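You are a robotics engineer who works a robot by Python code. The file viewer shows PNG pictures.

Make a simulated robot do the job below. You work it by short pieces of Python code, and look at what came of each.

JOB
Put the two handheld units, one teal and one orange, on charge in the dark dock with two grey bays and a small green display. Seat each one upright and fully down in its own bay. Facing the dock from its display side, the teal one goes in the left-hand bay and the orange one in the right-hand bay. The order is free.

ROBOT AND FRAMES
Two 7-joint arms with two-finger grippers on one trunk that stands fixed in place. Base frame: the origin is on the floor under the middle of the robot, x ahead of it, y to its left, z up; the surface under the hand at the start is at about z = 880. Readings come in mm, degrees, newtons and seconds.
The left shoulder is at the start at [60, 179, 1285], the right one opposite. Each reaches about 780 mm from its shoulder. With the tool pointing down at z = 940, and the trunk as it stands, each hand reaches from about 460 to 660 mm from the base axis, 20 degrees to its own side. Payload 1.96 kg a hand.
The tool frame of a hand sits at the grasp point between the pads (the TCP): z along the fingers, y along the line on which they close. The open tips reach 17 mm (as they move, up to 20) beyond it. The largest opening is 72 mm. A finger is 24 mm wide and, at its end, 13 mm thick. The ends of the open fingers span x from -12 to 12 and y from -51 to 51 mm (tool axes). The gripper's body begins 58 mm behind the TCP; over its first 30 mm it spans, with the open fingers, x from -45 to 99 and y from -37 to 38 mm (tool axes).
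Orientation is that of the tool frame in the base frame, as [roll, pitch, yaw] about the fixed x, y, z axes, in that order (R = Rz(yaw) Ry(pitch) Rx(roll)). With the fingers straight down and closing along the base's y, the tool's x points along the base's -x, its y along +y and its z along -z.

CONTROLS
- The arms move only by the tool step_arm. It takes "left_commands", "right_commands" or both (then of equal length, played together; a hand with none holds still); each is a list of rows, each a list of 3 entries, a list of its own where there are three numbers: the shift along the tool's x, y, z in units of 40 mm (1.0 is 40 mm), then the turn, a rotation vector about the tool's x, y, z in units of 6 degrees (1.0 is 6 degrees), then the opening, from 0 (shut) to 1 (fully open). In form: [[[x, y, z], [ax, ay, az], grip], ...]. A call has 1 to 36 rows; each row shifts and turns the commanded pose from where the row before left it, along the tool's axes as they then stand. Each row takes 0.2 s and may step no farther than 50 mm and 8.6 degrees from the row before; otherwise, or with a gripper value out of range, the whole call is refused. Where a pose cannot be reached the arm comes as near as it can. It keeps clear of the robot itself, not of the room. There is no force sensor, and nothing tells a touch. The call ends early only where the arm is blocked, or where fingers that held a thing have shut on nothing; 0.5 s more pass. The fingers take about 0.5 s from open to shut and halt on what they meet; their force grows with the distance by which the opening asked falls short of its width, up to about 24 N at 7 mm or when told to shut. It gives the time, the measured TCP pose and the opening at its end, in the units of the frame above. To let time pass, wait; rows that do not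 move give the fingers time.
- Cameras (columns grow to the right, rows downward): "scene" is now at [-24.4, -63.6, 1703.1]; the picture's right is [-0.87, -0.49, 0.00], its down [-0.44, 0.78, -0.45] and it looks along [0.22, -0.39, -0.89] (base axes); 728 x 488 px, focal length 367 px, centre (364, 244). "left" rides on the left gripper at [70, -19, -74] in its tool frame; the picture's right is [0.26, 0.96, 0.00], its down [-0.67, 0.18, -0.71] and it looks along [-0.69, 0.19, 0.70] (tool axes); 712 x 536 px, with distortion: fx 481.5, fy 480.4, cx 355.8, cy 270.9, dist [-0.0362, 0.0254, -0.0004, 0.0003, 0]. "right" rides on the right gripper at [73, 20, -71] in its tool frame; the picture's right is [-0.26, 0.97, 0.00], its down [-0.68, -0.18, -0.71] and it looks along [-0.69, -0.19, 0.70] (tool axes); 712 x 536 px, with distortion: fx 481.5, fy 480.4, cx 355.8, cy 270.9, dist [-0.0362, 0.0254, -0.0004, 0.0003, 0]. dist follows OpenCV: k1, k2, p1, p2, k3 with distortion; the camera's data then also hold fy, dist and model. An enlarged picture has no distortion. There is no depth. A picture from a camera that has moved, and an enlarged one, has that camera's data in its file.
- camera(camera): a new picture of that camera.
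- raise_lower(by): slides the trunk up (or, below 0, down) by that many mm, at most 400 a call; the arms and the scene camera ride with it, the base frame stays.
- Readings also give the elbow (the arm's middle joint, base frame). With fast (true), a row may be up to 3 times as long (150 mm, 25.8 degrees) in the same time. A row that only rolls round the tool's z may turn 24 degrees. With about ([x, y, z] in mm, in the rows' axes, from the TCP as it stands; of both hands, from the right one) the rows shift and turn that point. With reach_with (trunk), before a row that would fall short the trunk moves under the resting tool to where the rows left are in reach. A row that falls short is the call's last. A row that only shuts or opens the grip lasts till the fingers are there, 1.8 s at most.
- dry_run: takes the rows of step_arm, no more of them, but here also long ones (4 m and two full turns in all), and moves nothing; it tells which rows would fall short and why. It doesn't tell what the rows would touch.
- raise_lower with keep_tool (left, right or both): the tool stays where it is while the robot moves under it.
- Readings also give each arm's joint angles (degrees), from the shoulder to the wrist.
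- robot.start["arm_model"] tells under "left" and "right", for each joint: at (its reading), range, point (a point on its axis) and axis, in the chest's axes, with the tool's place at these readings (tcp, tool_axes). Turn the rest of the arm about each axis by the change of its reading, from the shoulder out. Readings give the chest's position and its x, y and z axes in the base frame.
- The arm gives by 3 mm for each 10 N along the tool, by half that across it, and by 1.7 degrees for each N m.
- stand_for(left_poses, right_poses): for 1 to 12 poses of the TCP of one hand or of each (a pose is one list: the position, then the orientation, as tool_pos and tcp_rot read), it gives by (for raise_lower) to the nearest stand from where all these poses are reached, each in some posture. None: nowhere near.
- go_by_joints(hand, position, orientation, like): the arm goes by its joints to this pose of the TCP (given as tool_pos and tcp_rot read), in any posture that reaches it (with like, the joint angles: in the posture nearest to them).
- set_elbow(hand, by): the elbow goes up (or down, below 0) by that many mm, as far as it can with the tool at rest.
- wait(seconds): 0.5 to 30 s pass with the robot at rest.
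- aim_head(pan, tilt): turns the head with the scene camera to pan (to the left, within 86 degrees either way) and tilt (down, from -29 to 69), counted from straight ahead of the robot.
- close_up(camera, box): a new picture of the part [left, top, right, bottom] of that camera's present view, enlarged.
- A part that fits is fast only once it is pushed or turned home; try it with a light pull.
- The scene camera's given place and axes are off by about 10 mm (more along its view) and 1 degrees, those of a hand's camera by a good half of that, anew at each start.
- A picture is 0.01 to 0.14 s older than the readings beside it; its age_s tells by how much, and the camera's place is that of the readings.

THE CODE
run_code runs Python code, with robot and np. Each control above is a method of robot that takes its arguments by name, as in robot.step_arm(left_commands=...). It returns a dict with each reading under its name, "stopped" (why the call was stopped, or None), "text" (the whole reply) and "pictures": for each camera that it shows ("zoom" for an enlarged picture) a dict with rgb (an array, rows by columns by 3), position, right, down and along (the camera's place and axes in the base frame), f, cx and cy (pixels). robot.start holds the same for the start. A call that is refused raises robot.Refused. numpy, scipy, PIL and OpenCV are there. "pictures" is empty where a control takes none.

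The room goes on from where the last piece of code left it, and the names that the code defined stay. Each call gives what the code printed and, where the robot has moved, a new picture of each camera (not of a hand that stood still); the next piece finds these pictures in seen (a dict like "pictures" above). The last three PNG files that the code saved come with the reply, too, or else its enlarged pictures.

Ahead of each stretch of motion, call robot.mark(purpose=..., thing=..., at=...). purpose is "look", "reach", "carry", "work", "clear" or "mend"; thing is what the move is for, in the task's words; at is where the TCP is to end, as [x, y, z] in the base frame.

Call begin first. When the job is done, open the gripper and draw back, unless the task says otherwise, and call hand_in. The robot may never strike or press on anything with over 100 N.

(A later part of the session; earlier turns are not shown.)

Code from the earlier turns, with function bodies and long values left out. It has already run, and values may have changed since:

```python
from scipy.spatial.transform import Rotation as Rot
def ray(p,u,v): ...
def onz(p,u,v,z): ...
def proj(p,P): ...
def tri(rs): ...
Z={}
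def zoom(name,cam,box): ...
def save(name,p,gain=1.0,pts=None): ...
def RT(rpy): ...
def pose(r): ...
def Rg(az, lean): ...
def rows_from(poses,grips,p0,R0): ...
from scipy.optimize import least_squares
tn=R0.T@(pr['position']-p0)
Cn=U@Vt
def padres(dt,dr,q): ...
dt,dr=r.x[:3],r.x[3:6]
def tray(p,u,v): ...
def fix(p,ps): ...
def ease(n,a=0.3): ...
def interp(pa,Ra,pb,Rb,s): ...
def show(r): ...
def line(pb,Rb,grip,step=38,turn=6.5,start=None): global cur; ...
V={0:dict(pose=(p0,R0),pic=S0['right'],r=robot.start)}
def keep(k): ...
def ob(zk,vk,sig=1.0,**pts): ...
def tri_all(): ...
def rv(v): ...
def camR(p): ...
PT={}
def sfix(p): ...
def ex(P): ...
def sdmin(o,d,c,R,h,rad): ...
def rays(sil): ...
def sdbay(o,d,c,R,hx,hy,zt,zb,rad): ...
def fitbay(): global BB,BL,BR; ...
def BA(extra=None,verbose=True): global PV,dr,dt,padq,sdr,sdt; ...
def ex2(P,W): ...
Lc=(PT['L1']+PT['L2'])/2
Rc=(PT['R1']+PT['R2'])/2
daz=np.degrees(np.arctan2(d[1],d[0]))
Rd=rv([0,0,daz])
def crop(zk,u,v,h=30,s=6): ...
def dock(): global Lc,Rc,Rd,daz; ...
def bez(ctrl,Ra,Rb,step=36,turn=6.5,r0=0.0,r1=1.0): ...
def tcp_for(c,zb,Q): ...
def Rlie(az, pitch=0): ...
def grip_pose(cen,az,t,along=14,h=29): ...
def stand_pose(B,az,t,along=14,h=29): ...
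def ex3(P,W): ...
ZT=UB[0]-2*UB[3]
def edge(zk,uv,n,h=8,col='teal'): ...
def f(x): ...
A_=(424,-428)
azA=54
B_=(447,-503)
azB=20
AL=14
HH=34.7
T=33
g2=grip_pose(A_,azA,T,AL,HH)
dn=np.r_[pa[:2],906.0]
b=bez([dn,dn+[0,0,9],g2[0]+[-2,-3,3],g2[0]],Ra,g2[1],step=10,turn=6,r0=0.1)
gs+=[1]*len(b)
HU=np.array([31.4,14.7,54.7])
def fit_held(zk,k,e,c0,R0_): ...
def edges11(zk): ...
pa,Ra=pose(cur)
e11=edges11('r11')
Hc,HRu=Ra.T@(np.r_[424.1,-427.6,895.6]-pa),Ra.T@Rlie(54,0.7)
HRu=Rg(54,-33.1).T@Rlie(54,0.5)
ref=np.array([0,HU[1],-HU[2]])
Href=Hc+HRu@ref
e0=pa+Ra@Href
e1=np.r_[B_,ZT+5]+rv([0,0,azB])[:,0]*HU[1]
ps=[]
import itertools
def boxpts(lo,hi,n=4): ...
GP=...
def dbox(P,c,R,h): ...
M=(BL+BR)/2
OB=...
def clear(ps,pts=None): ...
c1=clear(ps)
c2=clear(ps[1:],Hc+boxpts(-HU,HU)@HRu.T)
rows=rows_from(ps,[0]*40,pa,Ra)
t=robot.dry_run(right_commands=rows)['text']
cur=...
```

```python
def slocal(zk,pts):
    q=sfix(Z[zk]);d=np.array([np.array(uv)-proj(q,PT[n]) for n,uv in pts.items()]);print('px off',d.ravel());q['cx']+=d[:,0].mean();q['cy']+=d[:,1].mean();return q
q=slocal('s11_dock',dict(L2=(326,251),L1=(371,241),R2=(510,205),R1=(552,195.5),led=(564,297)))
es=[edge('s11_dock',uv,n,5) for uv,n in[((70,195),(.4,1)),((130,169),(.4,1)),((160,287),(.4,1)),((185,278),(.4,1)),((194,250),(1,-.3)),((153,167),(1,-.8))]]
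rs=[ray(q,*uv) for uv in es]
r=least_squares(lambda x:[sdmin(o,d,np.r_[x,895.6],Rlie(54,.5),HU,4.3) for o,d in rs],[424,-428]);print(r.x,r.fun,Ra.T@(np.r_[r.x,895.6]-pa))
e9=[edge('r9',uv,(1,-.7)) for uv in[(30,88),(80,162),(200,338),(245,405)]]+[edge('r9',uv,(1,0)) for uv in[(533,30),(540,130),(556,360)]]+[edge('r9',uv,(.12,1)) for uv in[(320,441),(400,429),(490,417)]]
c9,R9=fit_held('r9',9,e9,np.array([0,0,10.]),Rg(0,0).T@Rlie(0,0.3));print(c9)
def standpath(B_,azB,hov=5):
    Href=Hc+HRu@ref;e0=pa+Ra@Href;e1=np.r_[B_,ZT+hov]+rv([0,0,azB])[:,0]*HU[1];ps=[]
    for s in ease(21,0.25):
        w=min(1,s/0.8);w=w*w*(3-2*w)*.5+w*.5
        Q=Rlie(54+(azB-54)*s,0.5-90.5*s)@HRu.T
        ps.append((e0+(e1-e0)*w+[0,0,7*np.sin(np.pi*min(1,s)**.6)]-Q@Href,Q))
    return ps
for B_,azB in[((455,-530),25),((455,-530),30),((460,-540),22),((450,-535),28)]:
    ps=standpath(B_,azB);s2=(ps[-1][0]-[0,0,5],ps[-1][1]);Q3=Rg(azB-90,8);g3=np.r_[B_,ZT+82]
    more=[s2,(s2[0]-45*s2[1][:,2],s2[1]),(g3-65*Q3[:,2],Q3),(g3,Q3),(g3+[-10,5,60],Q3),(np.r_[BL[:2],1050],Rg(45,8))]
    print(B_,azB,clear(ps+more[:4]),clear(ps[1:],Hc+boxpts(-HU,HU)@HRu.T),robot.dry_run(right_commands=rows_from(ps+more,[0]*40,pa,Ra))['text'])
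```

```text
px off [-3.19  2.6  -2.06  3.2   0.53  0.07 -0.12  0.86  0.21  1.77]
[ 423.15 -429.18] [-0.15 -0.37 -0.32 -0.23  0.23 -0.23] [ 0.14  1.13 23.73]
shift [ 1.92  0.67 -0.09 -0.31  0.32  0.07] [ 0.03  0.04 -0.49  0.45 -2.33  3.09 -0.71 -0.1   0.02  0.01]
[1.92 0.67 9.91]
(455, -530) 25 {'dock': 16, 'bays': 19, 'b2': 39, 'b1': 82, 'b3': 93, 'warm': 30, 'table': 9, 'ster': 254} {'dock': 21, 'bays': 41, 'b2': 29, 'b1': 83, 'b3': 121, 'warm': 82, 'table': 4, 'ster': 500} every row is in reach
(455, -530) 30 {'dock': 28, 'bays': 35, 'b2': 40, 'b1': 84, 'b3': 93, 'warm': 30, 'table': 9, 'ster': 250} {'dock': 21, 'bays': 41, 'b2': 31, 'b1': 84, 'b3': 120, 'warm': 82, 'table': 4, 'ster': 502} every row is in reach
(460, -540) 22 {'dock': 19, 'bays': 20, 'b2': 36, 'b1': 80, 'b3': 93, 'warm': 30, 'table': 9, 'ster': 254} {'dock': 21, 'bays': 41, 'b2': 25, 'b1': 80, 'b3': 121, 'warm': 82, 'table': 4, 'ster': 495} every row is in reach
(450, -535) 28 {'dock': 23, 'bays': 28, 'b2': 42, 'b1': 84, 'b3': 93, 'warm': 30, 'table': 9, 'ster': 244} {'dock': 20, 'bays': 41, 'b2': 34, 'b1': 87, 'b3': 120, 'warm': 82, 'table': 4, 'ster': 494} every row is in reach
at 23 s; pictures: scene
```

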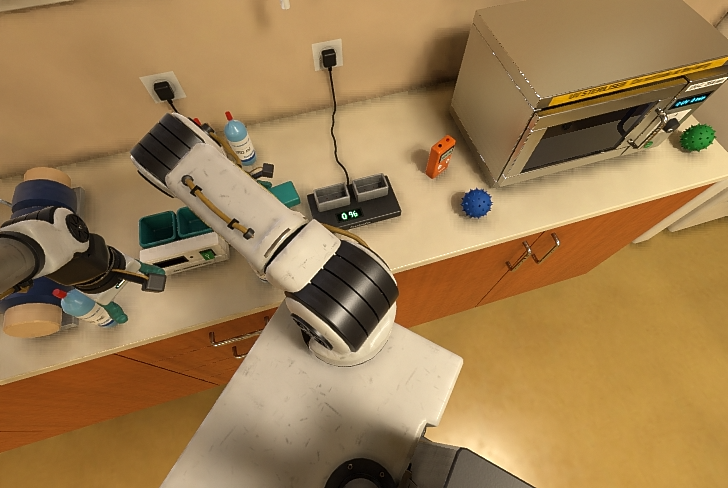

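```python
Hc=np.array([0.5,0,23.8]);B_=(452,-530);azB=30
ps=standpath(B_,azB);c1=clear(ps);print(c1)
rows=rows_from(ps,[0]*40,pa,Ra);t=robot.dry_run(right_commands=rows)['text'];print(t)
if 'every row' in t and min(c1.values())>=10:
    robot.mark(purpose='mend',thing='teal handheld unit',at=list(map(float,ps[-1][0]-[0,0,5])))
    cur=robot.step_arm(right_commands=rows);show(cur);keep(12);zoom('r12','right',[110,20,620,420]);zoom('s12','scene',[230,100,380,220])
    print(ps[-1][0])
```

```text
{'dock': 29, 'bays': 42, 'b2': 41, 'b1': 84, 'b3': 93, 'warm': 30, 'table': 16, 'ster': 285}
every row is in reach
None 27.2 [435.4, -538.7, 952.3] [-179.6, 57.4, -149.7] gap 65.4 [83.3, 92.8, 41.8, 56.4, 15.2, 52.6, -119.0] chest [2.1, -2.1, 1283.5] left [396.0, -69.1, 1120.8]
r12 {'position': array([ 338.9, -571.8,  928.9]), 'right': array([-0.36,  0.91,  0.22]), 'down': array([-0.12, -0.28,  0.95]), 'along': array([0.93, 0.32, 0.21]), 'f': 639.8, 'cx': 343.6, 'cy': 337.9, 'age_s': 0.121} (539, 712, 3)
s12 {'position': array([ -23.6,  -64.6, 1703.1]), 'right': array([-0.87, -0.49,  0.  ]), 'down': array([-0.44,  0.78, -0.45]), 'along': array([ 0.22, -0.39, -0.89]), 'f': 1491.3, 'cx': 603.9, 'cy': 585.6, 'age_s': 0.122} (488, 728, 3)
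[ 434.87 -539.89  953.04]
at 27 s; pictures: scene, right, 102_zoom.png, 103_zoom.png
```

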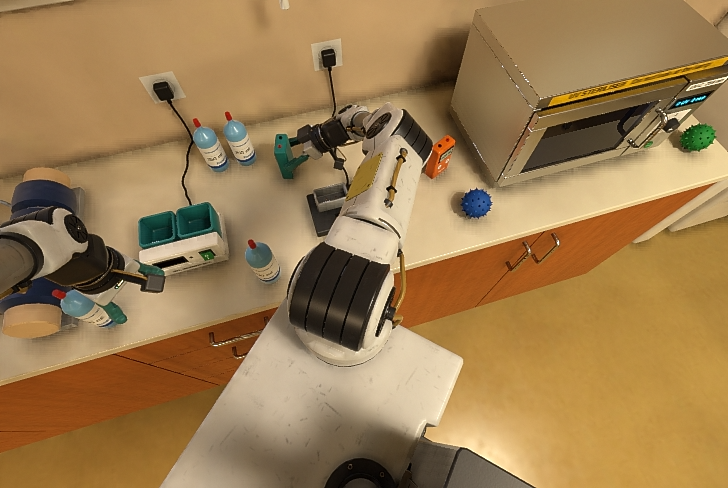

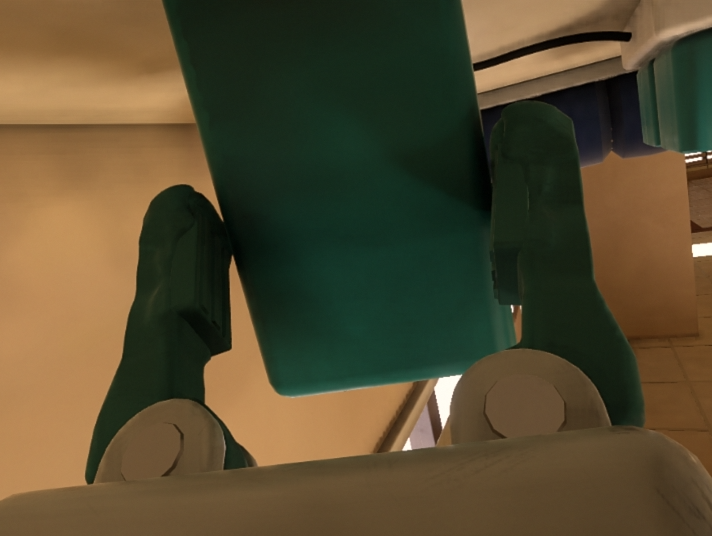

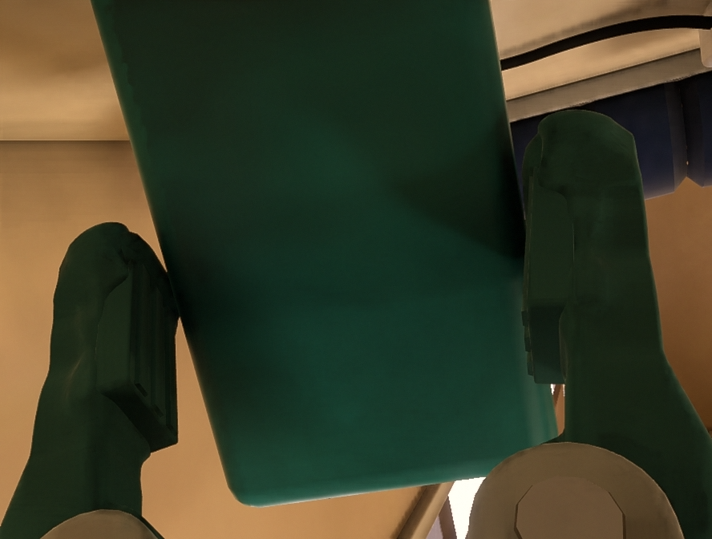

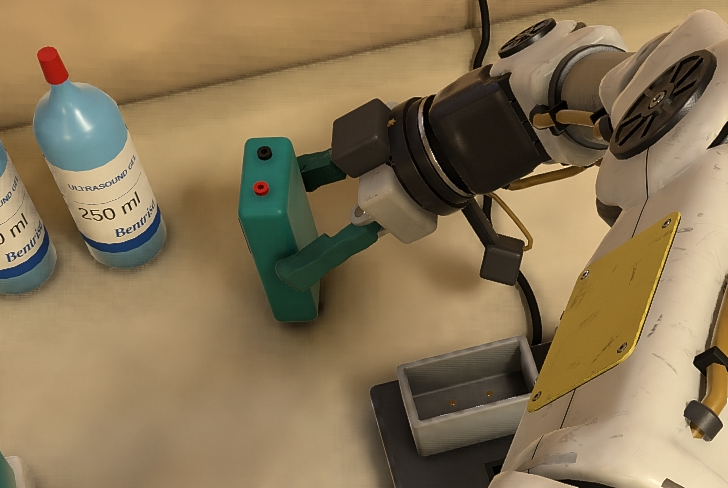

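```python
e12=[edge('r12',uv,(1,-.26)) for uv in[(96,20),(123,120),(151,215),(198,380),(223,470)]]+[edge('r12',uv,(1,-.14)) for uv in[(492,20),(503,90),(555,420)]]+[edge('r12',uv,(.12,1)) for uv in[(280,503),(380,490),(460,479)]]
c11,R11=fit_held('r11',11,e11,Hc,HRu);c12,R12=fit_held('r12',12,e12,Hc,HRu)
pa,Ra=pose(cur);print(cur['right_elbow'])
dR=R12@R11.T;print(Rot.from_matrix(dR).as_rotvec(degrees=True),c12-c11)
Hc2=Hc+(c12-c11);HR2=dR@HRu
print('up',Ra@HR2[:,2],'bottom',pa+Ra@(Hc2+HR2@[0,0,-HU[2]]))
zoom('s12b','scene',[255,125,325,185])
q=sfix(Z['s12b'])
save('o',Z['s12b'],1.3,[proj(q,pa+Ra@(Hc2+HR2@x)) for x in list(boxpts(-HU+1.3,HU-1.3,2))+[np.array([14.1,0,58.3]),np.array([-14.1,0,58.3])]])
```

```text
shift [0.77 0.59 0.14 0.42 0.33 0.37] [ 0.79 -0.64 -0.51  0.34  0.03 -0.13 -0.06 -0.01  0.22 -0.71 -0.43  1.12]
shift [ 1.93  0.7  -0.06 -0.91  0.37  0.16] [ 0.04  0.02 -0.1   0.09  0.   -0.07  0.12  0.01 -0.27 -0.33  0.57]
[112.9, -445.2, 1247.1]
[0.16 1.33 0.14] [ 1.15  0.11 -0.2 ]
up [0.02 0.01 1.  ] bottom [ 450.81 -529.94  883.51]
s12b {'position': array([ -23.6,  -64.6, 1703.1]), 'right': array([-0.87, -0.49,  0.  ]), 'down': array([-0.44,  0.78, -0.45]), 'along': array([ 0.22, -0.39, -0.89]), 'f': 2982.7, 'cx': 965.9, 'cy': 967.9, 'age_s': 0.122} (488, 728, 3)
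at 27 s; pictures: o.png
```

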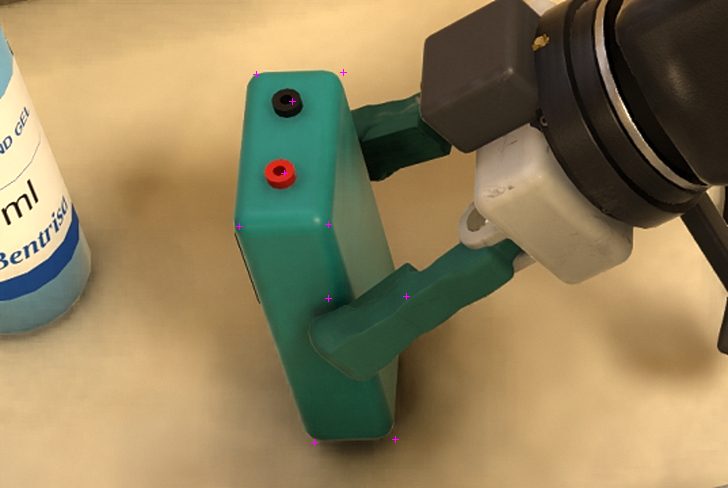

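```python
up=Ra@HR2[:,2];Q=Rot.from_rotvec(np.cross(up,[0,0,1])).as_matrix()@Ra
hb=Hc2+HR2@[0,0,-HU[2]];b=pa+Ra@hb;e=np.r_[b[:2],ZT-0.3]-Q@hb
ps=[interp(pa,Ra,e,Q,s) for s in(.35,.75,1,1,1)]
robot.mark(purpose='mend',thing='teal handheld unit',at=list(map(float,e)))
cur=robot.step_arm(right_commands=rows_from(ps,[0,0,0,0,1],pa,Ra));show(cur);keep(13)
zoom('s13','scene',[255,125,325,185]);
```

```text
None 28.7 [434.0, -539.5, 949.2] [-179.9, 58.8, -150.1] gap 72.2 [83.4, 94.6, 42.3, 54.3, 15.5, 54.3, -119.9] chest [1.8, -1.8, 1283.6] left [395.8, -69.0, 1120.8]
s13 {'position': array([ -23.9,  -64.2, 1703.1]), 'right': array([-0.87, -0.49,  0.  ]), 'down': array([-0.44,  0.78, -0.45]), 'along': array([ 0.22, -0.39, -0.89]), 'f': 2982.7, 'cx': 965.9, 'cy': 967.9, 'age_s': 0.127} (488, 728, 3)
at 29 s; pictures: scene, right, 108_zoom.png
```

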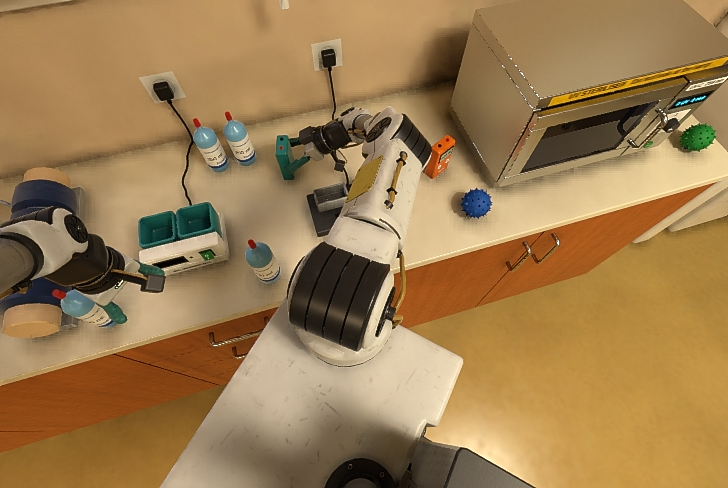

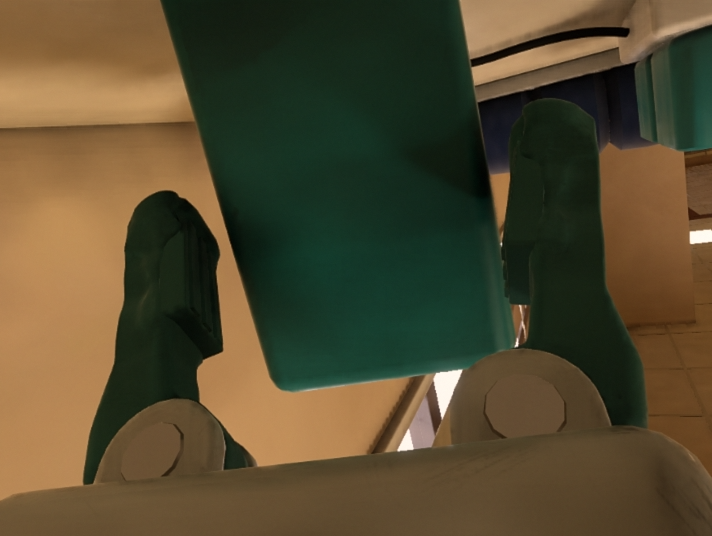

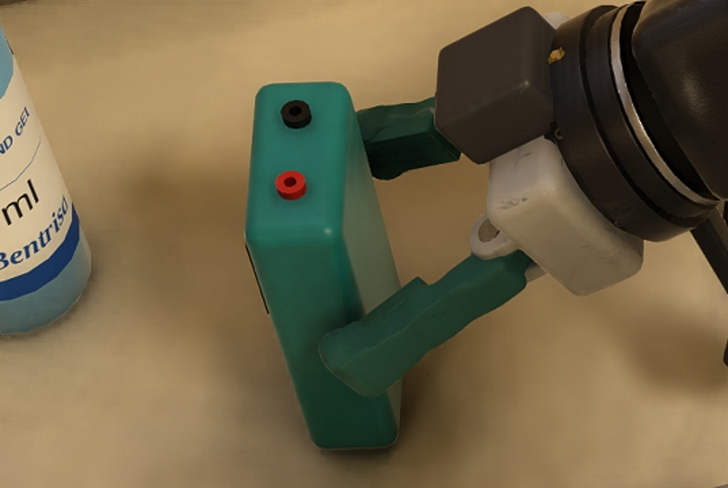

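```python
pa,Ra=pose(cur);Bs=np.array([450.8,-530.0])
OB['teal']=(np.r_[Bs,ZT+56],rv([0,0,-60]),[31.5,15,57])
GP=np.vstack([boxpts((62,0,-105),(104,40,-58)),boxpts((-45,-42,-118),(45,42,-58)),boxpts((-20,-55,-75),(20,55,-45)),boxpts((-12,-55,-45),(12,-34,17)),boxpts((-12,34,-45),(12,55,17)),boxpts((-40,-40,-230),(40,40,-118))])
Q3=Rg(-60,9);g3=np.r_[Bs,ZT+78];pre=g3-72*Q3[:,2]
z=Ra[:,2]
ps=bez([pa,pa-50*z,pa-75*z+[0,0,15],pre+[-35,-20,18],pre],Ra,Q3,step=22,turn=8,r0=0.2,r1=1.0)
print(len(ps),clear(ps),[clear([p])['teal'] for p in ps])
rows=rows_from(ps,[1]*40,pa,Ra)
t=robot.dry_run(right_commands=rows_from(ps+[(g3,Q3),(g3+[-10,5,60],Q3),(np.r_[BL[:2],1050],Rg(45,9))],[1]*40,pa,Ra))['text'];print(t)
if 'every row' in t and min(clear(ps).values())>=2:
    robot.mark(purpose='mend',thing='teal handheld unit',at=list(map(float,pre)))
    cur=robot.step_arm(right_commands=rows);show(cur);keep(14);zoom('r14_teal','right',[240,30,460,240])
```

```text
26 {'dock': 20, 'bays': 9, 'b2': 53, 'b1': 108, 'b3': 143, 'warm': 154, 'table': 11, 'ster': 258, 'teal': 2} [2, 2, 2, 2, 2, 2, 7, 10, 12, 13, 12, 11, 13, 13, 14, 15, 19, 22, 23, 23, 23, 23, 24, 25, 26, 26]
every row is in reach
None 34.3 [445.0, -520.3, 1028.4] [180.0, 9.1, 120.2] gap 72.2 [28.5, 55.8, -17.2, 81.1, 18.0, 37.0, 8.7] chest [2.1, -2.5, 1284.1] left [395.9, -69.1, 1120.8]
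r14_teal {'position': array([ 420.2, -437.8, 1086.4]), 'right': array([0.96, 0.26, 0.04]), 'down': array([ 0.12, -0.57,  0.81]), 'along': array([ 0.23, -0.78, -0.58]), 'f': 1221.0, 'cx': 370.9, 'cy': 617.2, 'age_s': 0.112} (539, 712, 3)
at 34 s; pictures: scene, right, 113_zoom.png
```

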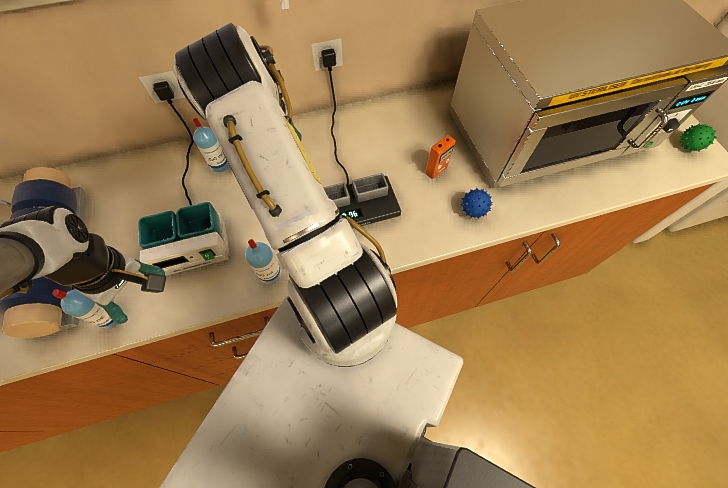

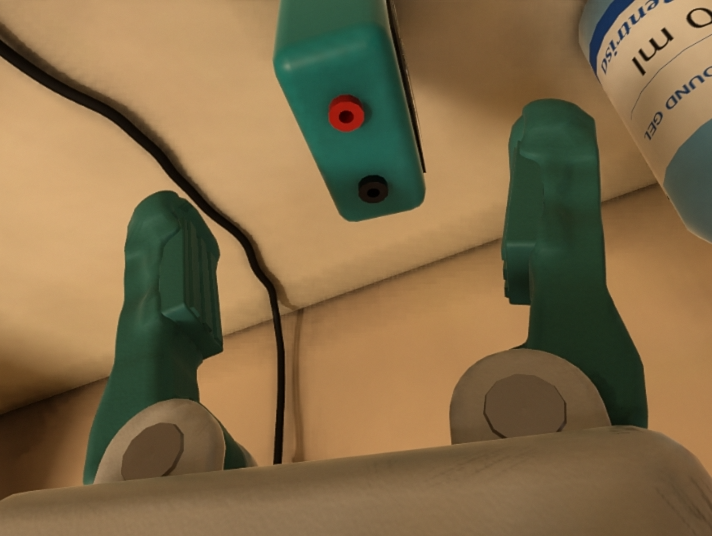

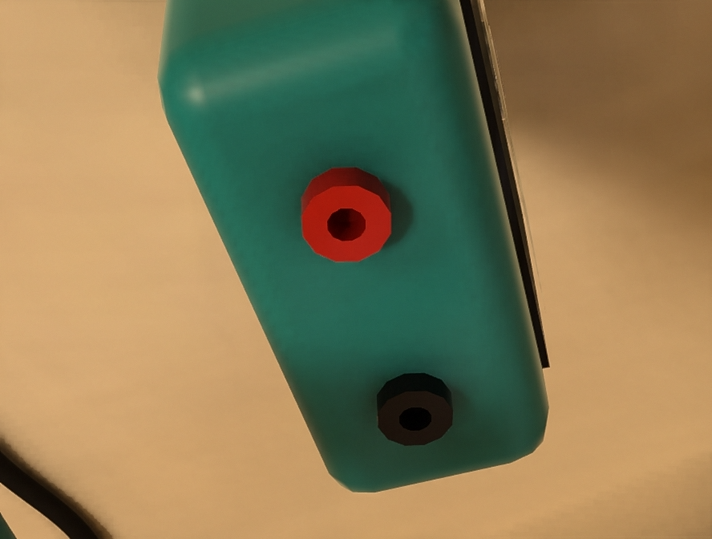

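```python
zoom('r14_bot','right',[560,0,712,130])
c=fix(Z['r14_teal'],V[14]['pose']);a=onz(c,346,224,PT['tr'][2]);b=onz(c,415,419,PT['tr'][2]);print(a,b,(a+b)/2,np.linalg.norm(a-b),np.degrees(np.arctan2(*(b-a)[1::-1])))
print(proj(fix(Z['r14_bot'],V[14]['pose']),PT['ia']))
```

```text
r14_bot {'position': array([ 420.2, -437.8, 1086.4]), 'right': array([0.96, 0.26, 0.04]), 'down': array([ 0.12, -0.57,  0.81]), 'along': array([ 0.23, -0.78, -0.58]), 'f': 1958.7, 'cx': -767.6, 'cy': 1117.2, 'age_s': 0.112} (539, 712, 3)
[ 444.32 -516.13  993.15] [ 458.79 -540.47  993.15] [ 451.56 -528.3   993.15] 28.31536444653325 -59.27018919052983
[299.18 218.67]
at 34 s; pictures: 115_zoom.png
```

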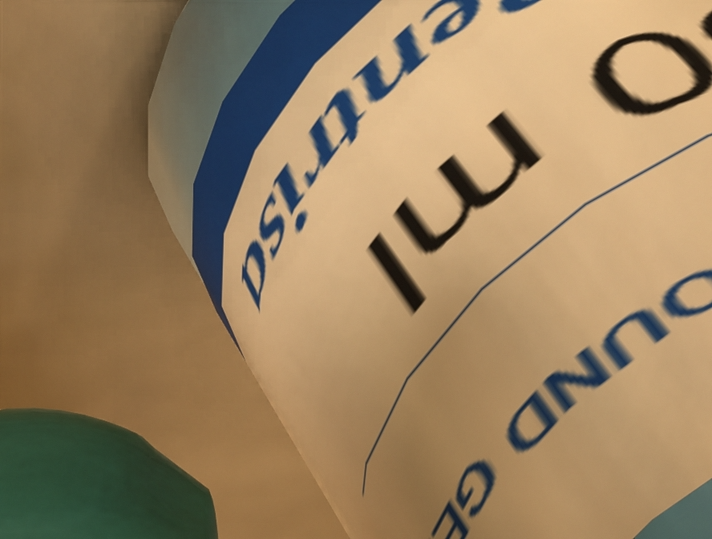

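```python
Q3=Rg(-59.3,9);g3=np.array([450.9,-527.2,960.])
robot.mark(purpose='mend',thing='teal handheld unit',at=list(map(float,g3)))
line(g3,Q3,0.7,step=22);keep(15);zoom('r15_teal','right',[230,200,530,470])
cur=robot.step_arm(right_commands=[[[0,0,0],[0,0,0],0]]);show(cur);keep(16);zoom('r16_teal','right',[230,200,530,470]);
```

```text
None 35.7 [450.9, -525.9, 959.0] [-179.9, 8.8, 120.7] gap 49.8 [30.8, 67.8, -15.1, 72.4, 19.0, 33.8, 8.5] chest [2.3, -2.7, 1284.1] left [396.0, -69.1, 1120.8]
r15_teal {'position': array([ 426. , -445.2, 1019.1]), 'right': array([0.96, 0.27, 0.04]), 'down': array([ 0.13, -0.57,  0.81]), 'along': array([ 0.24, -0.77, -0.58]), 'f': 951.2, 'cx': 307.6, 'cy': 140.9, 'age_s': 0.133} (539, 712, 3)
None 37.4 [450.4, -525.9, 958.8] [-179.8, 8.9, 120.7] gap 29.6 [30.7, 67.7, -15.2, 72.6, 19.0, 33.4, 8.5] chest [2.3, -2.8, 1284.1] left [396.0, -69.2, 1120.8]
r16_teal {'position': array([ 425.6, -444.7, 1017.8]), 'right': array([0.96, 0.27, 0.04]), 'down': array([ 0.13, -0.57,  0.81]), 'along': array([ 0.24, -0.78, -0.58]), 'f': 951.2, 'cx': 307.6, 'cy': 140.9, 'age_s': 0.122} (539, 712, 3)
at 37 s; pictures: scene, right, 118_zoom.png, 121_zoom.png
```

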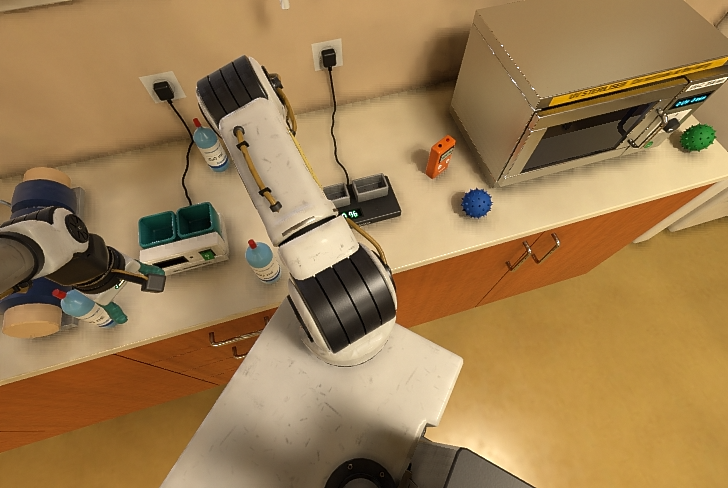

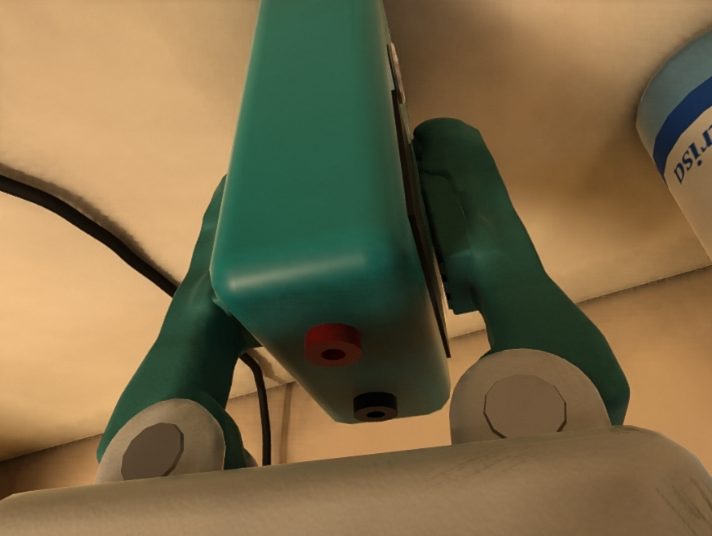

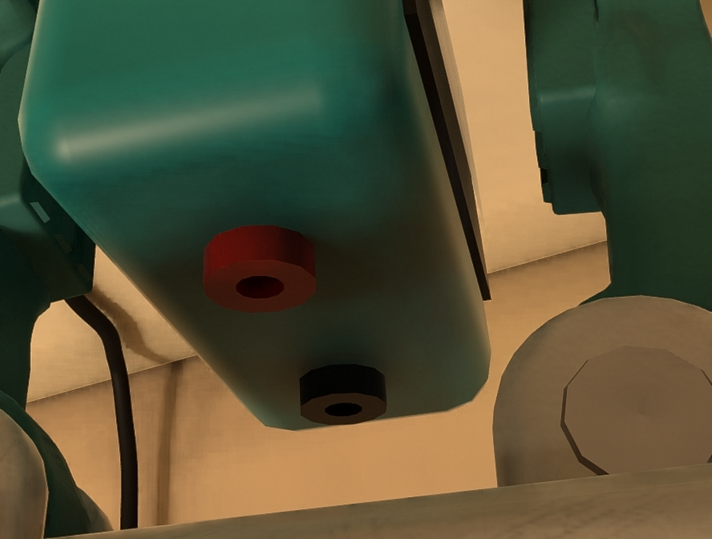

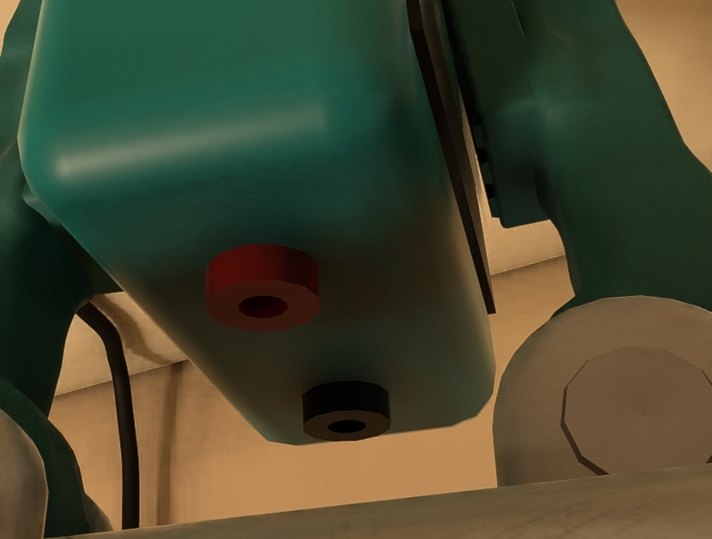

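```python
tc=(PT['tr']+PT['tb'])/2;d=PT['tb']-PT['tr'];taz=np.degrees(np.arctan2(d[1],d[0]));uc=np.r_[tc[:2],ZT+HU[2]]
UP={n:rv([0,0,taz]).T@(PT[n]-uc) for n in('tr','tb','tdisp','tdb')};print(UP)
zoom('r16_full','right',[180,0,500,240])
pa,Ra=pose(cur)
robot.mark(purpose='carry',thing='teal handheld unit',at=[284.,-488.,995.])
line(pa+[-2,1,28],Ra,0,step=14);keep(17);zoom('r17_teal','right',[230,200,530,470]);zoom('r17_full','right',[180,0,500,240]);
```

```text
{'tr': array([-14.08,  -0.  ,  58.36]), 'tb': array([14.08, -0.  , 58.35]), 'tdisp': array([25.22, 15.88, 43.15]), 'tdb': array([-26.04,  15.88,  12.36])}
r16_full {'position': array([ 425.6, -444.7, 1017.8]), 'right': array([0.96, 0.27, 0.04]), 'down': array([ 0.13, -0.57,  0.81]), 'along': array([ 0.24, -0.78, -0.58]), 'f': 1060.1, 'cx': 391.4, 'cy': 605.6, 'age_s': 0.122} (539, 712, 3)
None 38.4 [448.2, -525.1, 988.5] [-179.8, 8.9, 120.7] gap 29.6 [30.0, 62.6, -15.9, 76.2, 18.4, 35.1, 8.4] chest [2.1, -2.6, 1284.0] left [395.9, -69.1, 1120.8]
r17_teal {'position': array([ 422.8, -443.7, 1046.9]), 'right': array([0.96, 0.27, 0.04]), 'down': array([ 0.13, -0.57,  0.81]), 'along': array([ 0.24, -0.78, -0.58]), 'f': 951.2, 'cx': 307.6, 'cy': 140.9, 'age_s': 0.125} (539, 712, 3)
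r17_full {'position': array([ 422.8, -443.7, 1046.9]), 'right': array([0.96, 0.27, 0.04]), 'down': array([ 0.13, -0.57,  0.81]), 'along': array([ 0.24, -0.78, -0.58]), 'f': 1060.1, 'cx': 391.4, 'cy': 605.6, 'age_s': 0.125} (539, 712, 3)
at 38 s; pictures: scene, right, 123_zoom.png, 126_zoom.png, 127_zoom.png
```

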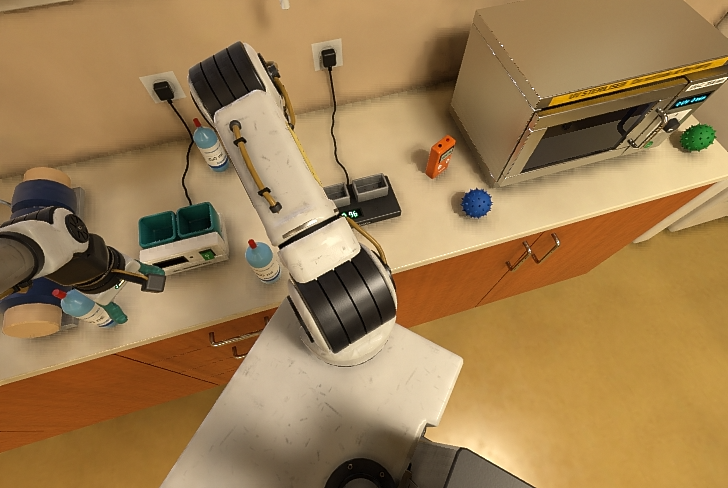

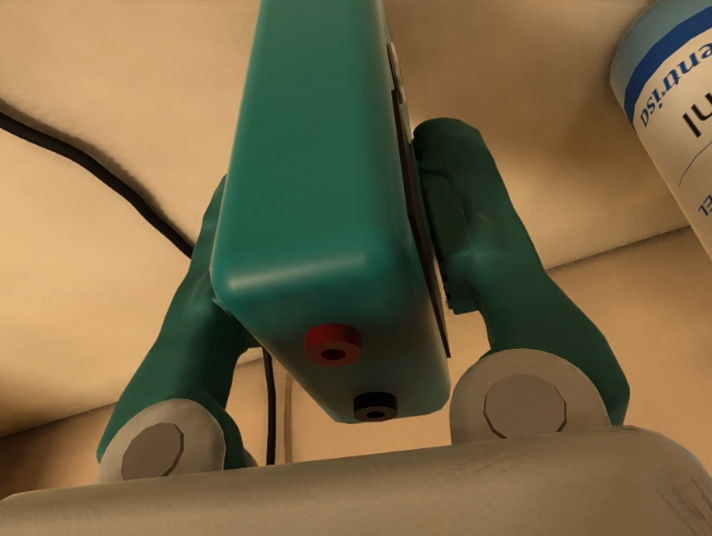

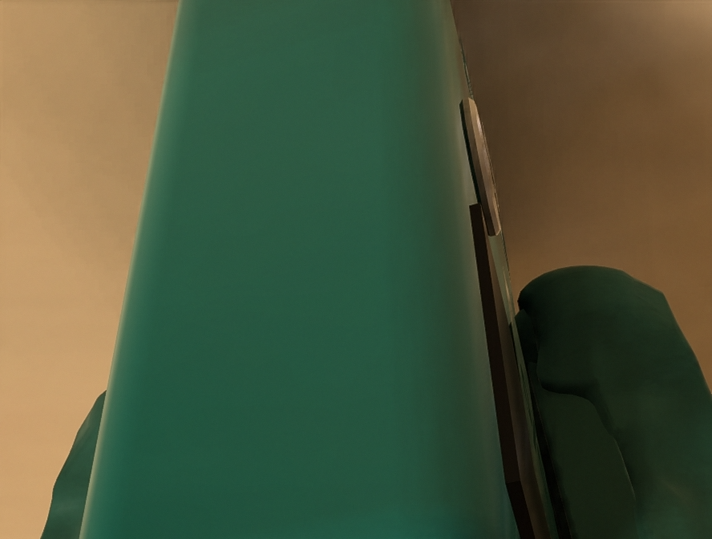

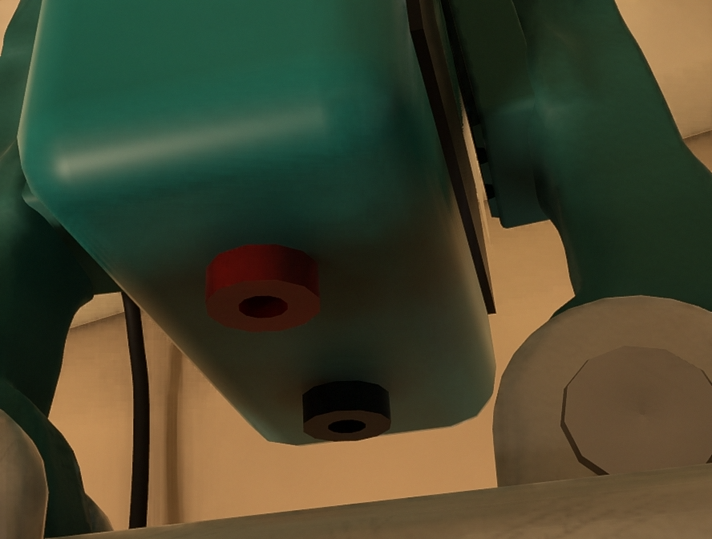

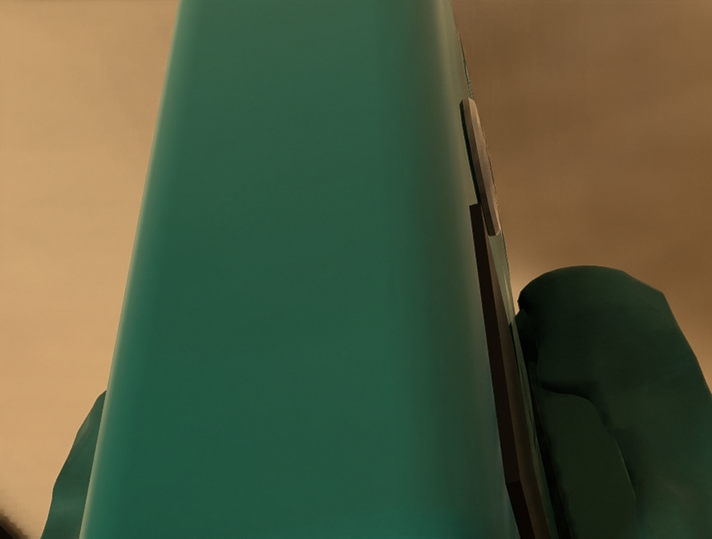

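```python
def tproj(zk,P):
    p=Z[zk];c=(Cn@rv(dr)).T@(P-tn-dt);return np.array([p['cx']+p['f']*c[0]/c[2],p['cy']+p['f']*c[1]/c[2]])
def inhand(pts,sl,lean):
    R0_=Rg(0,lean).T;c0=R0_@[0,0,-24.]
    rs=[tray(Z[zk],*uv) for zk,uv in sl];rs=[(o,d/np.linalg.norm(d)) for o,d in rs]
    def f(x):
        c,R=c0+x[:3],R0_@rv(x[3:])
        return np.r_[np.concatenate([(tproj(zk,c+R@UP[n])-uv)/s for n,zk,uv,s in pts]),[sdmin(o,d,c,R,HU,4.3)/.2 for o,d in rs],x[3:]/5]
    r=least_squares(f,np.zeros(6));c,R=c0+r.x[:3],R0_@rv(r.x[3:])
    print('rot',r.x[3:],'sd',np.sqrt(np.diag(np.linalg.inv(r.jac.T@r.jac))),'res',r.fun[:-3],'centre',c,'bottom',c+R@[0,0,-HU[2]]);return c,R
c15,R15=inhand([('tr','r15_teal',(260,286.5),1),('tb','r15_teal',(343,409),1),('tdisp','r15_teal',(491,299),2)],[('r15_teal',edge('r15_teal',uv,n)) for uv,n in[((35,20),(1,.2)),((24,90),(1,.2)),((230,397),(1,-1)),((430,413),(.1,1))]],9)
p,R=V[15]['pose'];print('up',R@R15[:,2],p+R@(c15+R15@[0,0,-HU[2]]))
def edges_held(a,b,col='teal'): return [(b,edge(b,uv,(1,.19),col=col)) for uv in[(176,20),(152,150),(123,300)]]+[(a,edge(a,uv,n,col=col)) for uv,n in[((230,403),(1,-1)),((430,428),(.1,1))]]
c17,R17=inhand([('tr','r17_teal',(263,306.5),1),('tb','r17_teal',(346.5,426.5),1),('tdisp','r17_teal',(495.5,312.5),2),('tdb','r17_full',(479,205),4)],edges_held('r17_teal','r17_full'),9)
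p,R=V[16]['pose'];print('up',R@R17[:,2],p+R@(c17+R17@[0,0,-HU[2]]))
```

```text
rot [ 0.96 -0.04 -0.09] sd [0.77 0.73 0.41 0.62 0.3  0.34] res [-0.09  0.02  0.08 -0.11  0.4   0.04  0.3  -0.02 -0.67  0.39] centre [ 2.76  0.94 25.06] bottom [11.27  1.86 79.08]
up [-0.01 -0.01  1.  ] [ 452.87 -525.85  879.12]
rot [ 0.26 -0.37  0.14] sd [0.4  0.25 0.22 0.21 0.2  0.23] res [-0.21  0.08  0.44 -0.05 -0.4   0.19 -0.34 -0.74 -0.32  0.63  0.43 -0.62
  0.37] centre [ 1.73  0.36 23.6 ] bottom [ 9.94  0.6  77.68]
up [-0.  0.  1.] [ 451.81 -527.62  880.51]
at 38 s; pictures: none, as the robot has not moved
```

```python
del OB['teal']
Hb=np.array([10.1,0.4,77.7]);Qp=Rg(daz,8.8);FLOOR=915.3
preL=tcp_for(BL,BB[4]+9,Qp);seatL=tcp_for(BL,FLOOR,Qp);print(preL,seatL)
pa,Ra=pose(cur)
ps=bez([pa,pa+[-25,6,55],preL+[25,-6,32],preL],Ra,Qp,step=22,turn=8,r0=0.0,r1=0.93)
U=c17+boxpts(-HU,HU)@R17.T
print(len(ps),clear(ps),clear(ps,U),[clear([p],U)['bays'] for p in ps])
rows=rows_from(ps,[0]*len(ps),pa,Ra);t=robot.dry_run(right_commands=rows_from(ps+[(seatL,Qp)],[0]*40,pa,Ra))['text'];print(t)
if 'every row' in t and min(clear(ps,U).values())>=7:
    robot.mark(purpose='carry',thing='teal handheld unit',at=list(map(float,seatL)))
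    cur=robot.step_arm(right_commands=rows);show(cur);keep(18)
    zoom('r18_teal','right',[230,200,530,470]);zoom('r18_full','right',[180,0,500,240])
```

```text
[ 284.39 -488.19 1034.62] [ 284.39 -488.19  993.63]
24 {'dock': 99, 'bays': 69, 'b2': 51, 'b1': 107, 'b3': 136, 'warm': 136, 'table': 90, 'ster': 314} {'dock': 44, 'bays': 8, 'b2': 76, 'b1': 144, 'b3': 175, 'warm': 180, 'table': 31, 'ster': 404} [94, 93, 90, 87, 81, 75, 67, 61, 52, 41, 32, 26, 23, 22, 22, 23, 23, 22, 19, 17, 14, 11, 9, 8]
every row is in reach
None 43.6 [284.4, -489.1, 1035.1] [179.9, 9.1, -135.0] gap 29.6 [74.3, 40.5, 17.9, 110.3, -5.0, 32.9, -101.1] chest [1.4, -4.2, 1284.7] left [395.9, -69.1, 1120.8]
r18_teal {'position': array([ 210.7, -535.8, 1093.2]), 'right': array([-0.5 ,  0.86,  0.04]), 'down': array([0.52, 0.26, 0.81]), 'along': array([ 0.69,  0.43, -0.58]), 'f': 951.2, 'cx': 307.6, 'cy': 140.9, 'age_s': 0.126} (539, 712, 3)
r18_full {'position': array([ 210.7, -535.8, 1093.2]), 'right': array([-0.5 ,  0.86,  0.04]), 'down': array([0.52, 0.26, 0.81]), 'along': array([ 0.69,  0.43, -0.58]), 'f': 1060.1, 'cx': 391.4, 'cy': 605.6, 'age_s': 0.126} (539, 712, 3)
at 44 s; pictures: scene, right, 132_zoom.png, 133_zoom.png
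```

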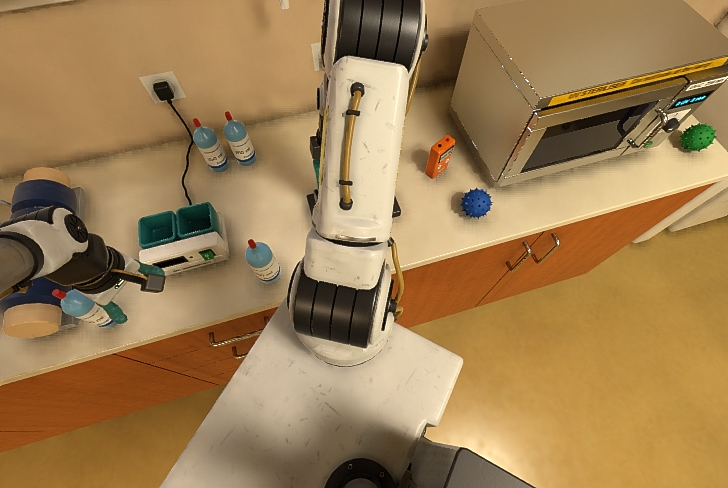

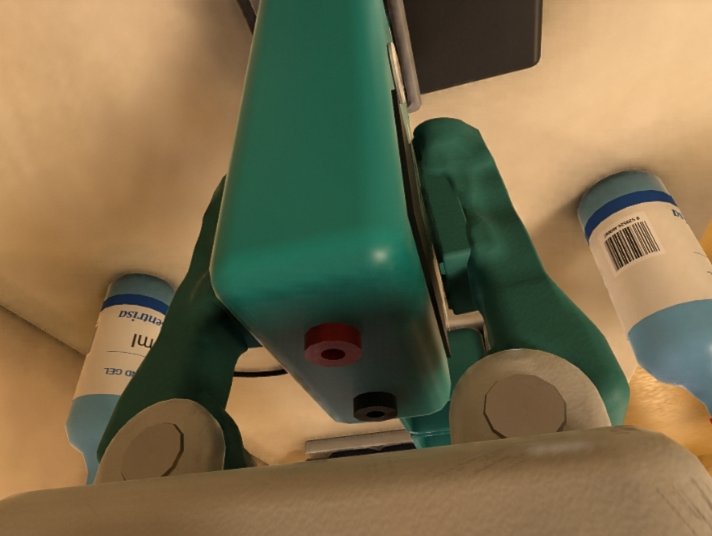

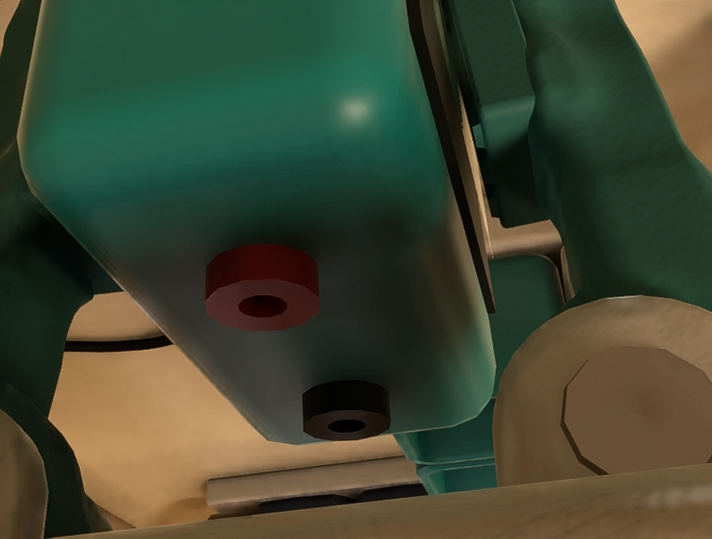

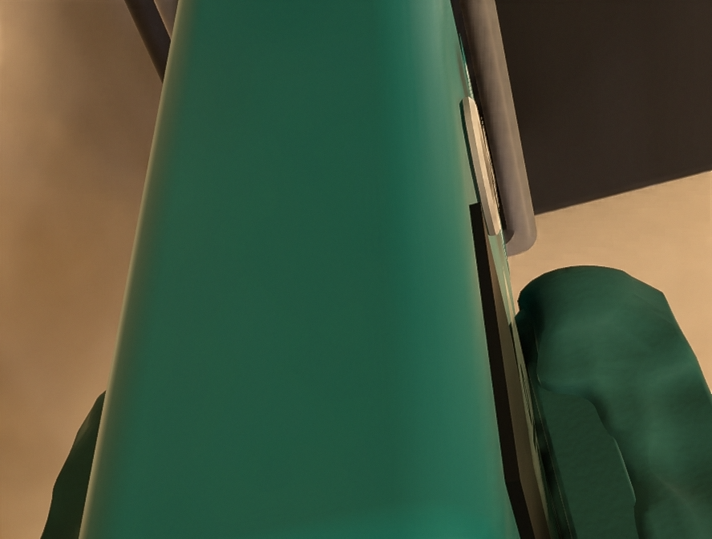

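```python
c=fix(Z['r18_full'],V[18]['pose'])
for uv in[(498,10),(516,115),(534,215),(514,255),(468,30),(502,215),(506,243),(156,5),(170,42)]:
    o,d=ray(c,*uv);print(uv,Rd.T@(onz(c,*uv,BB[4]-2.3)-BL),round(sdbay(o,d,BL,Rd,*BB[2:]),2))
p,R=V[18]['pose'];print('bottom rel bay',Rd.T@(p+R@Hb-BL),'up',Rd.T@R@R17[:,2]*57.3)
```

```text
(498, 10) [-3.59 20.42 28.73] -3.53
(516, 115) [12.68 20.24 28.73] -3.71
(534, 215) [31.   20.18 28.73] -3.77
(514, 255) [37.86 15.56 28.73] -1.42
(468, 30) [-2.06 15.7  28.73] -8.87
(502, 215) [29.43 14.97 28.73] -7.4
(506, 243) [35.05 14.64 28.73] -3.71
(156, 5) [-17.84 -26.08  28.73] 2.53
(170, 42) [-12.58 -26.36  28.73] 2.81
bottom rel bay [-0.23 -0.52 40.52] up [-0.47 -0.36 57.3 ]
at 44 s; pictures: none, as the robot has not moved
```

```python
def rimdist(o,d,c,hx,hy,zc):
    # distance of a ray from the rim's centre line
    o=Rd.T@(o-np.r_[c[:2],0]);d=Rd.T@d;s=(zc-o[2])/d[2]+np.linspace(-6,6,241);P=o+s[:,None]*d
    q=np.c_[np.abs(P[:,0])-hx+1.5,np.abs(P[:,1])-hy+1.5];e=np.linalg.norm(np.maximum(q,0),axis=1)+np.minimum(q.max(1),0)-1.5
    D=np.hypot(e,P[:,2]-zc);i=D.argmin();return D[i]*np.sign(e[i])
outR=[('r_bayR',0,[(580,384),(530,464),(420,478),(300,421),(170,359),(120,268),(160,160)]),('r1_bayR',1,[(100,42),(250,123),(400,204),(520,141),(570,38)])]
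inR=[('r_bayR',0,[(300,181),(500,289)])]
outL=[('r_bayL',0,[(170,381),(300,443),(410,495),(500,463),(560,402)]),('r1_bayL',1,[(100,289),(250,370),(400,450),(500,440),(650,278)])]
inL=[('r_bayL',0,[(350,234),(520,325),(190,265)]),('r1_bayL',1,[(400,86),(600,218),(140,118)])]
G=[(rays(outR),Rc,1),(rays(inR),Rc,-1),(rays(outL),Lc,1),(rays(inL),Lc,-1)]
r=least_squares(lambda x:[rimdist(o,d,c+Rd@np.r_[x[:2],0],*x[2:5])-sg*x[5] for rs,c,sg in G for o,d in rs],[0,7,38,21,944,2.4]);RM=r.x;print(RM,r.fun,0.2*np.sqrt(np.diag(np.linalg.inv(r.jac.T@r.jac))))
BL2=Lc+Rd@np.r_[RM[:2],0];BR2=Rc+Rd@np.r_[RM[:2],0];print(BL2,BR2)
c=fix(Z['r18_full'],V[18]['pose'])
g=[(ray(c,*uv),1) for uv in[(497,10),(515,115),(534,215),(514,255),(156,5),(170,42)]]
r=least_squares(lambda x:[rimdist(o,d,BL+Rd@np.r_[x[:2],0],RM[2],RM[3],RM[4]+x[2])-sg*RM[5] for (o,d),sg in g]+[x[2]*.15],[0,-3,0]);print(r.x,r.fun);off18=r.x
M=(BL+BR)/2
print('dock edges',[Rd.T@(onz(c,*uv,909)-M) for uv in[(560,208),(700,173),(127,5),(160,77)]])
zoom('r18_bot','right',[70,260,200,400]);q=fix(Z['r18_bot'],V[18]['pose'])
zoom('r18_top','right',[215,0,565,130]);
```

```text
[  0.24   6.66  37.68  21.09 942.11   2.74] [ 0.2   0.55  0.05 -0.12 -0.33  0.01  0.01  0.24  0.25  0.25 -0.37 -0.48
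  0.28 -0.01 -0.51 -0.31 -0.2   0.34  0.25  0.22  0.23  0.1  -0.58  0.16
 -0.11 -0.25 -0.27  0.15 -0.07  0.24] [0.09 0.13 0.09 0.06 0.29 0.12]
[ 286.   -486.66  916.26] [ 216.73 -556.    916.26]
[-0.02 -3.57 -1.44] [ 0.06 -0.13 -0.04  0.   -0.2   0.08 -0.22]
dock edges [array([105.1 ,  25.97,  -7.26]), array([105.35,  54.36,  -7.26]), array([ 43.81, -41.07,  -7.26]), array([ 56.93, -41.04,  -7.26])]
r18_bot {'position': array([ 210.7, -535.8, 1093.2]), 'right': array([-0.5 ,  0.86,  0.04]), 'down': array([0.52, 0.26, 0.81]), 'along': array([ 0.69,  0.43, -0.58]), 'f': 1827.6, 'cx': 1201.4, 'cy': 41.6, 'age_s': 0.126} (539, 712, 3)
r18_top {'position': array([ 210.7, -535.8, 1093.2]), 'right': array([-0.5 ,  0.86,  0.04]), 'down': array([0.52, 0.26, 0.81]), 'along': array([ 0.69,  0.43, -0.58]), 'f': 968.8, 'cx': 286.4, 'cy': 553.7, 'age_s': 0.126} (539, 712, 3)
at 44 s; pictures: 135_zoom.png, 136_zoom.png
```

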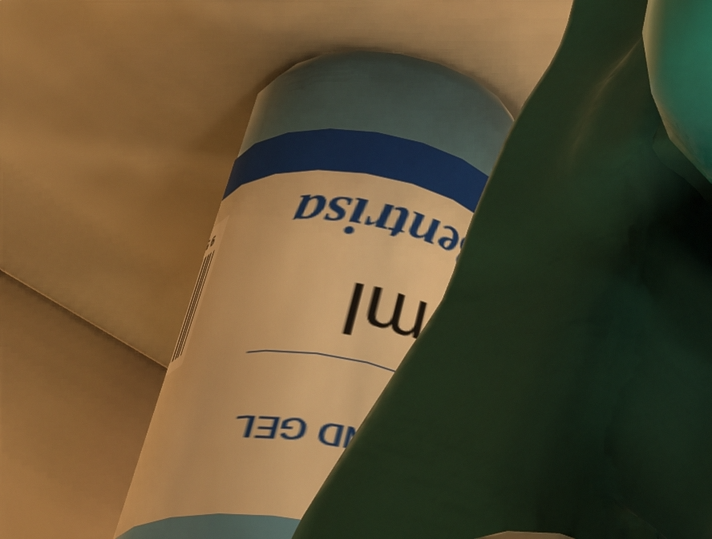

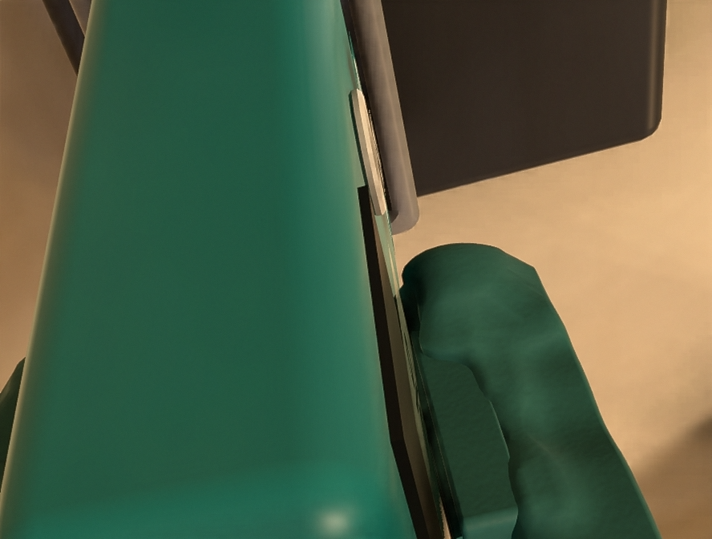

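```python
print(proj(q,PT['ia']))
BLc=BL+Rd@[-0.2,-3.5,0]
pa,Ra=pose(cur);Qp=Rg(daz,8.7);seatL=tcp_for(BLc,914.5,Qp)
zs=[1034.5,1032.5,1028,1021,1013,1005,999,995,seatL[2]];ws=[.45,.85,1,1,1,1,1,1,1]
ps=[(np.r_[pa[:2]+(seatL[:2]-pa[:2])*w,z],interp(pa,Ra,pa,Qp,w)[1]) for z,w in zip(zs,ws)]
robot.mark(purpose='carry',thing='teal handheld unit',at=list(map(float,seatL)))
cur=robot.step_arm(right_commands=rows_from(ps,[0]*20,pa,Ra));show(cur);keep(19);print(seatL)
zoom('r19_teal','right',[230,200,530,470]);zoom('r19_full','right',[180,0,500,240]);
```

```text
[357.51 233.84]
None 45.6 [286.8, -492.0, 991.4] [-179.9, 8.5, -134.9] gap 29.6 [71.8, 47.9, 15.6, 107.4, -6.8, 28.2, -100.0] chest [1.5, -4.3, 1284.7] left [395.9, -69.1, 1120.8]
[ 286.82 -490.71  992.83]
r19_teal {'position': array([ 213.3, -536.3, 1050.9]), 'right': array([-0.5 ,  0.87,  0.04]), 'down': array([0.52, 0.27, 0.81]), 'along': array([ 0.69,  0.42, -0.59]), 'f': 951.2, 'cx': 307.6, 'cy': 140.9, 'age_s': 0.116} (539, 712, 3)
r19_full {'position': array([ 213.3, -536.3, 1050.9]), 'right': array([-0.5 ,  0.87,  0.04]), 'down': array([0.52, 0.27, 0.81]), 'along': array([ 0.69,  0.42, -0.59]), 'f': 1060.1, 'cx': 391.4, 'cy': 605.6, 'age_s': 0.116} (539, 712, 3)
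at 46 s; pictures: scene, right, 139_zoom.png, 140_zoom.png
```

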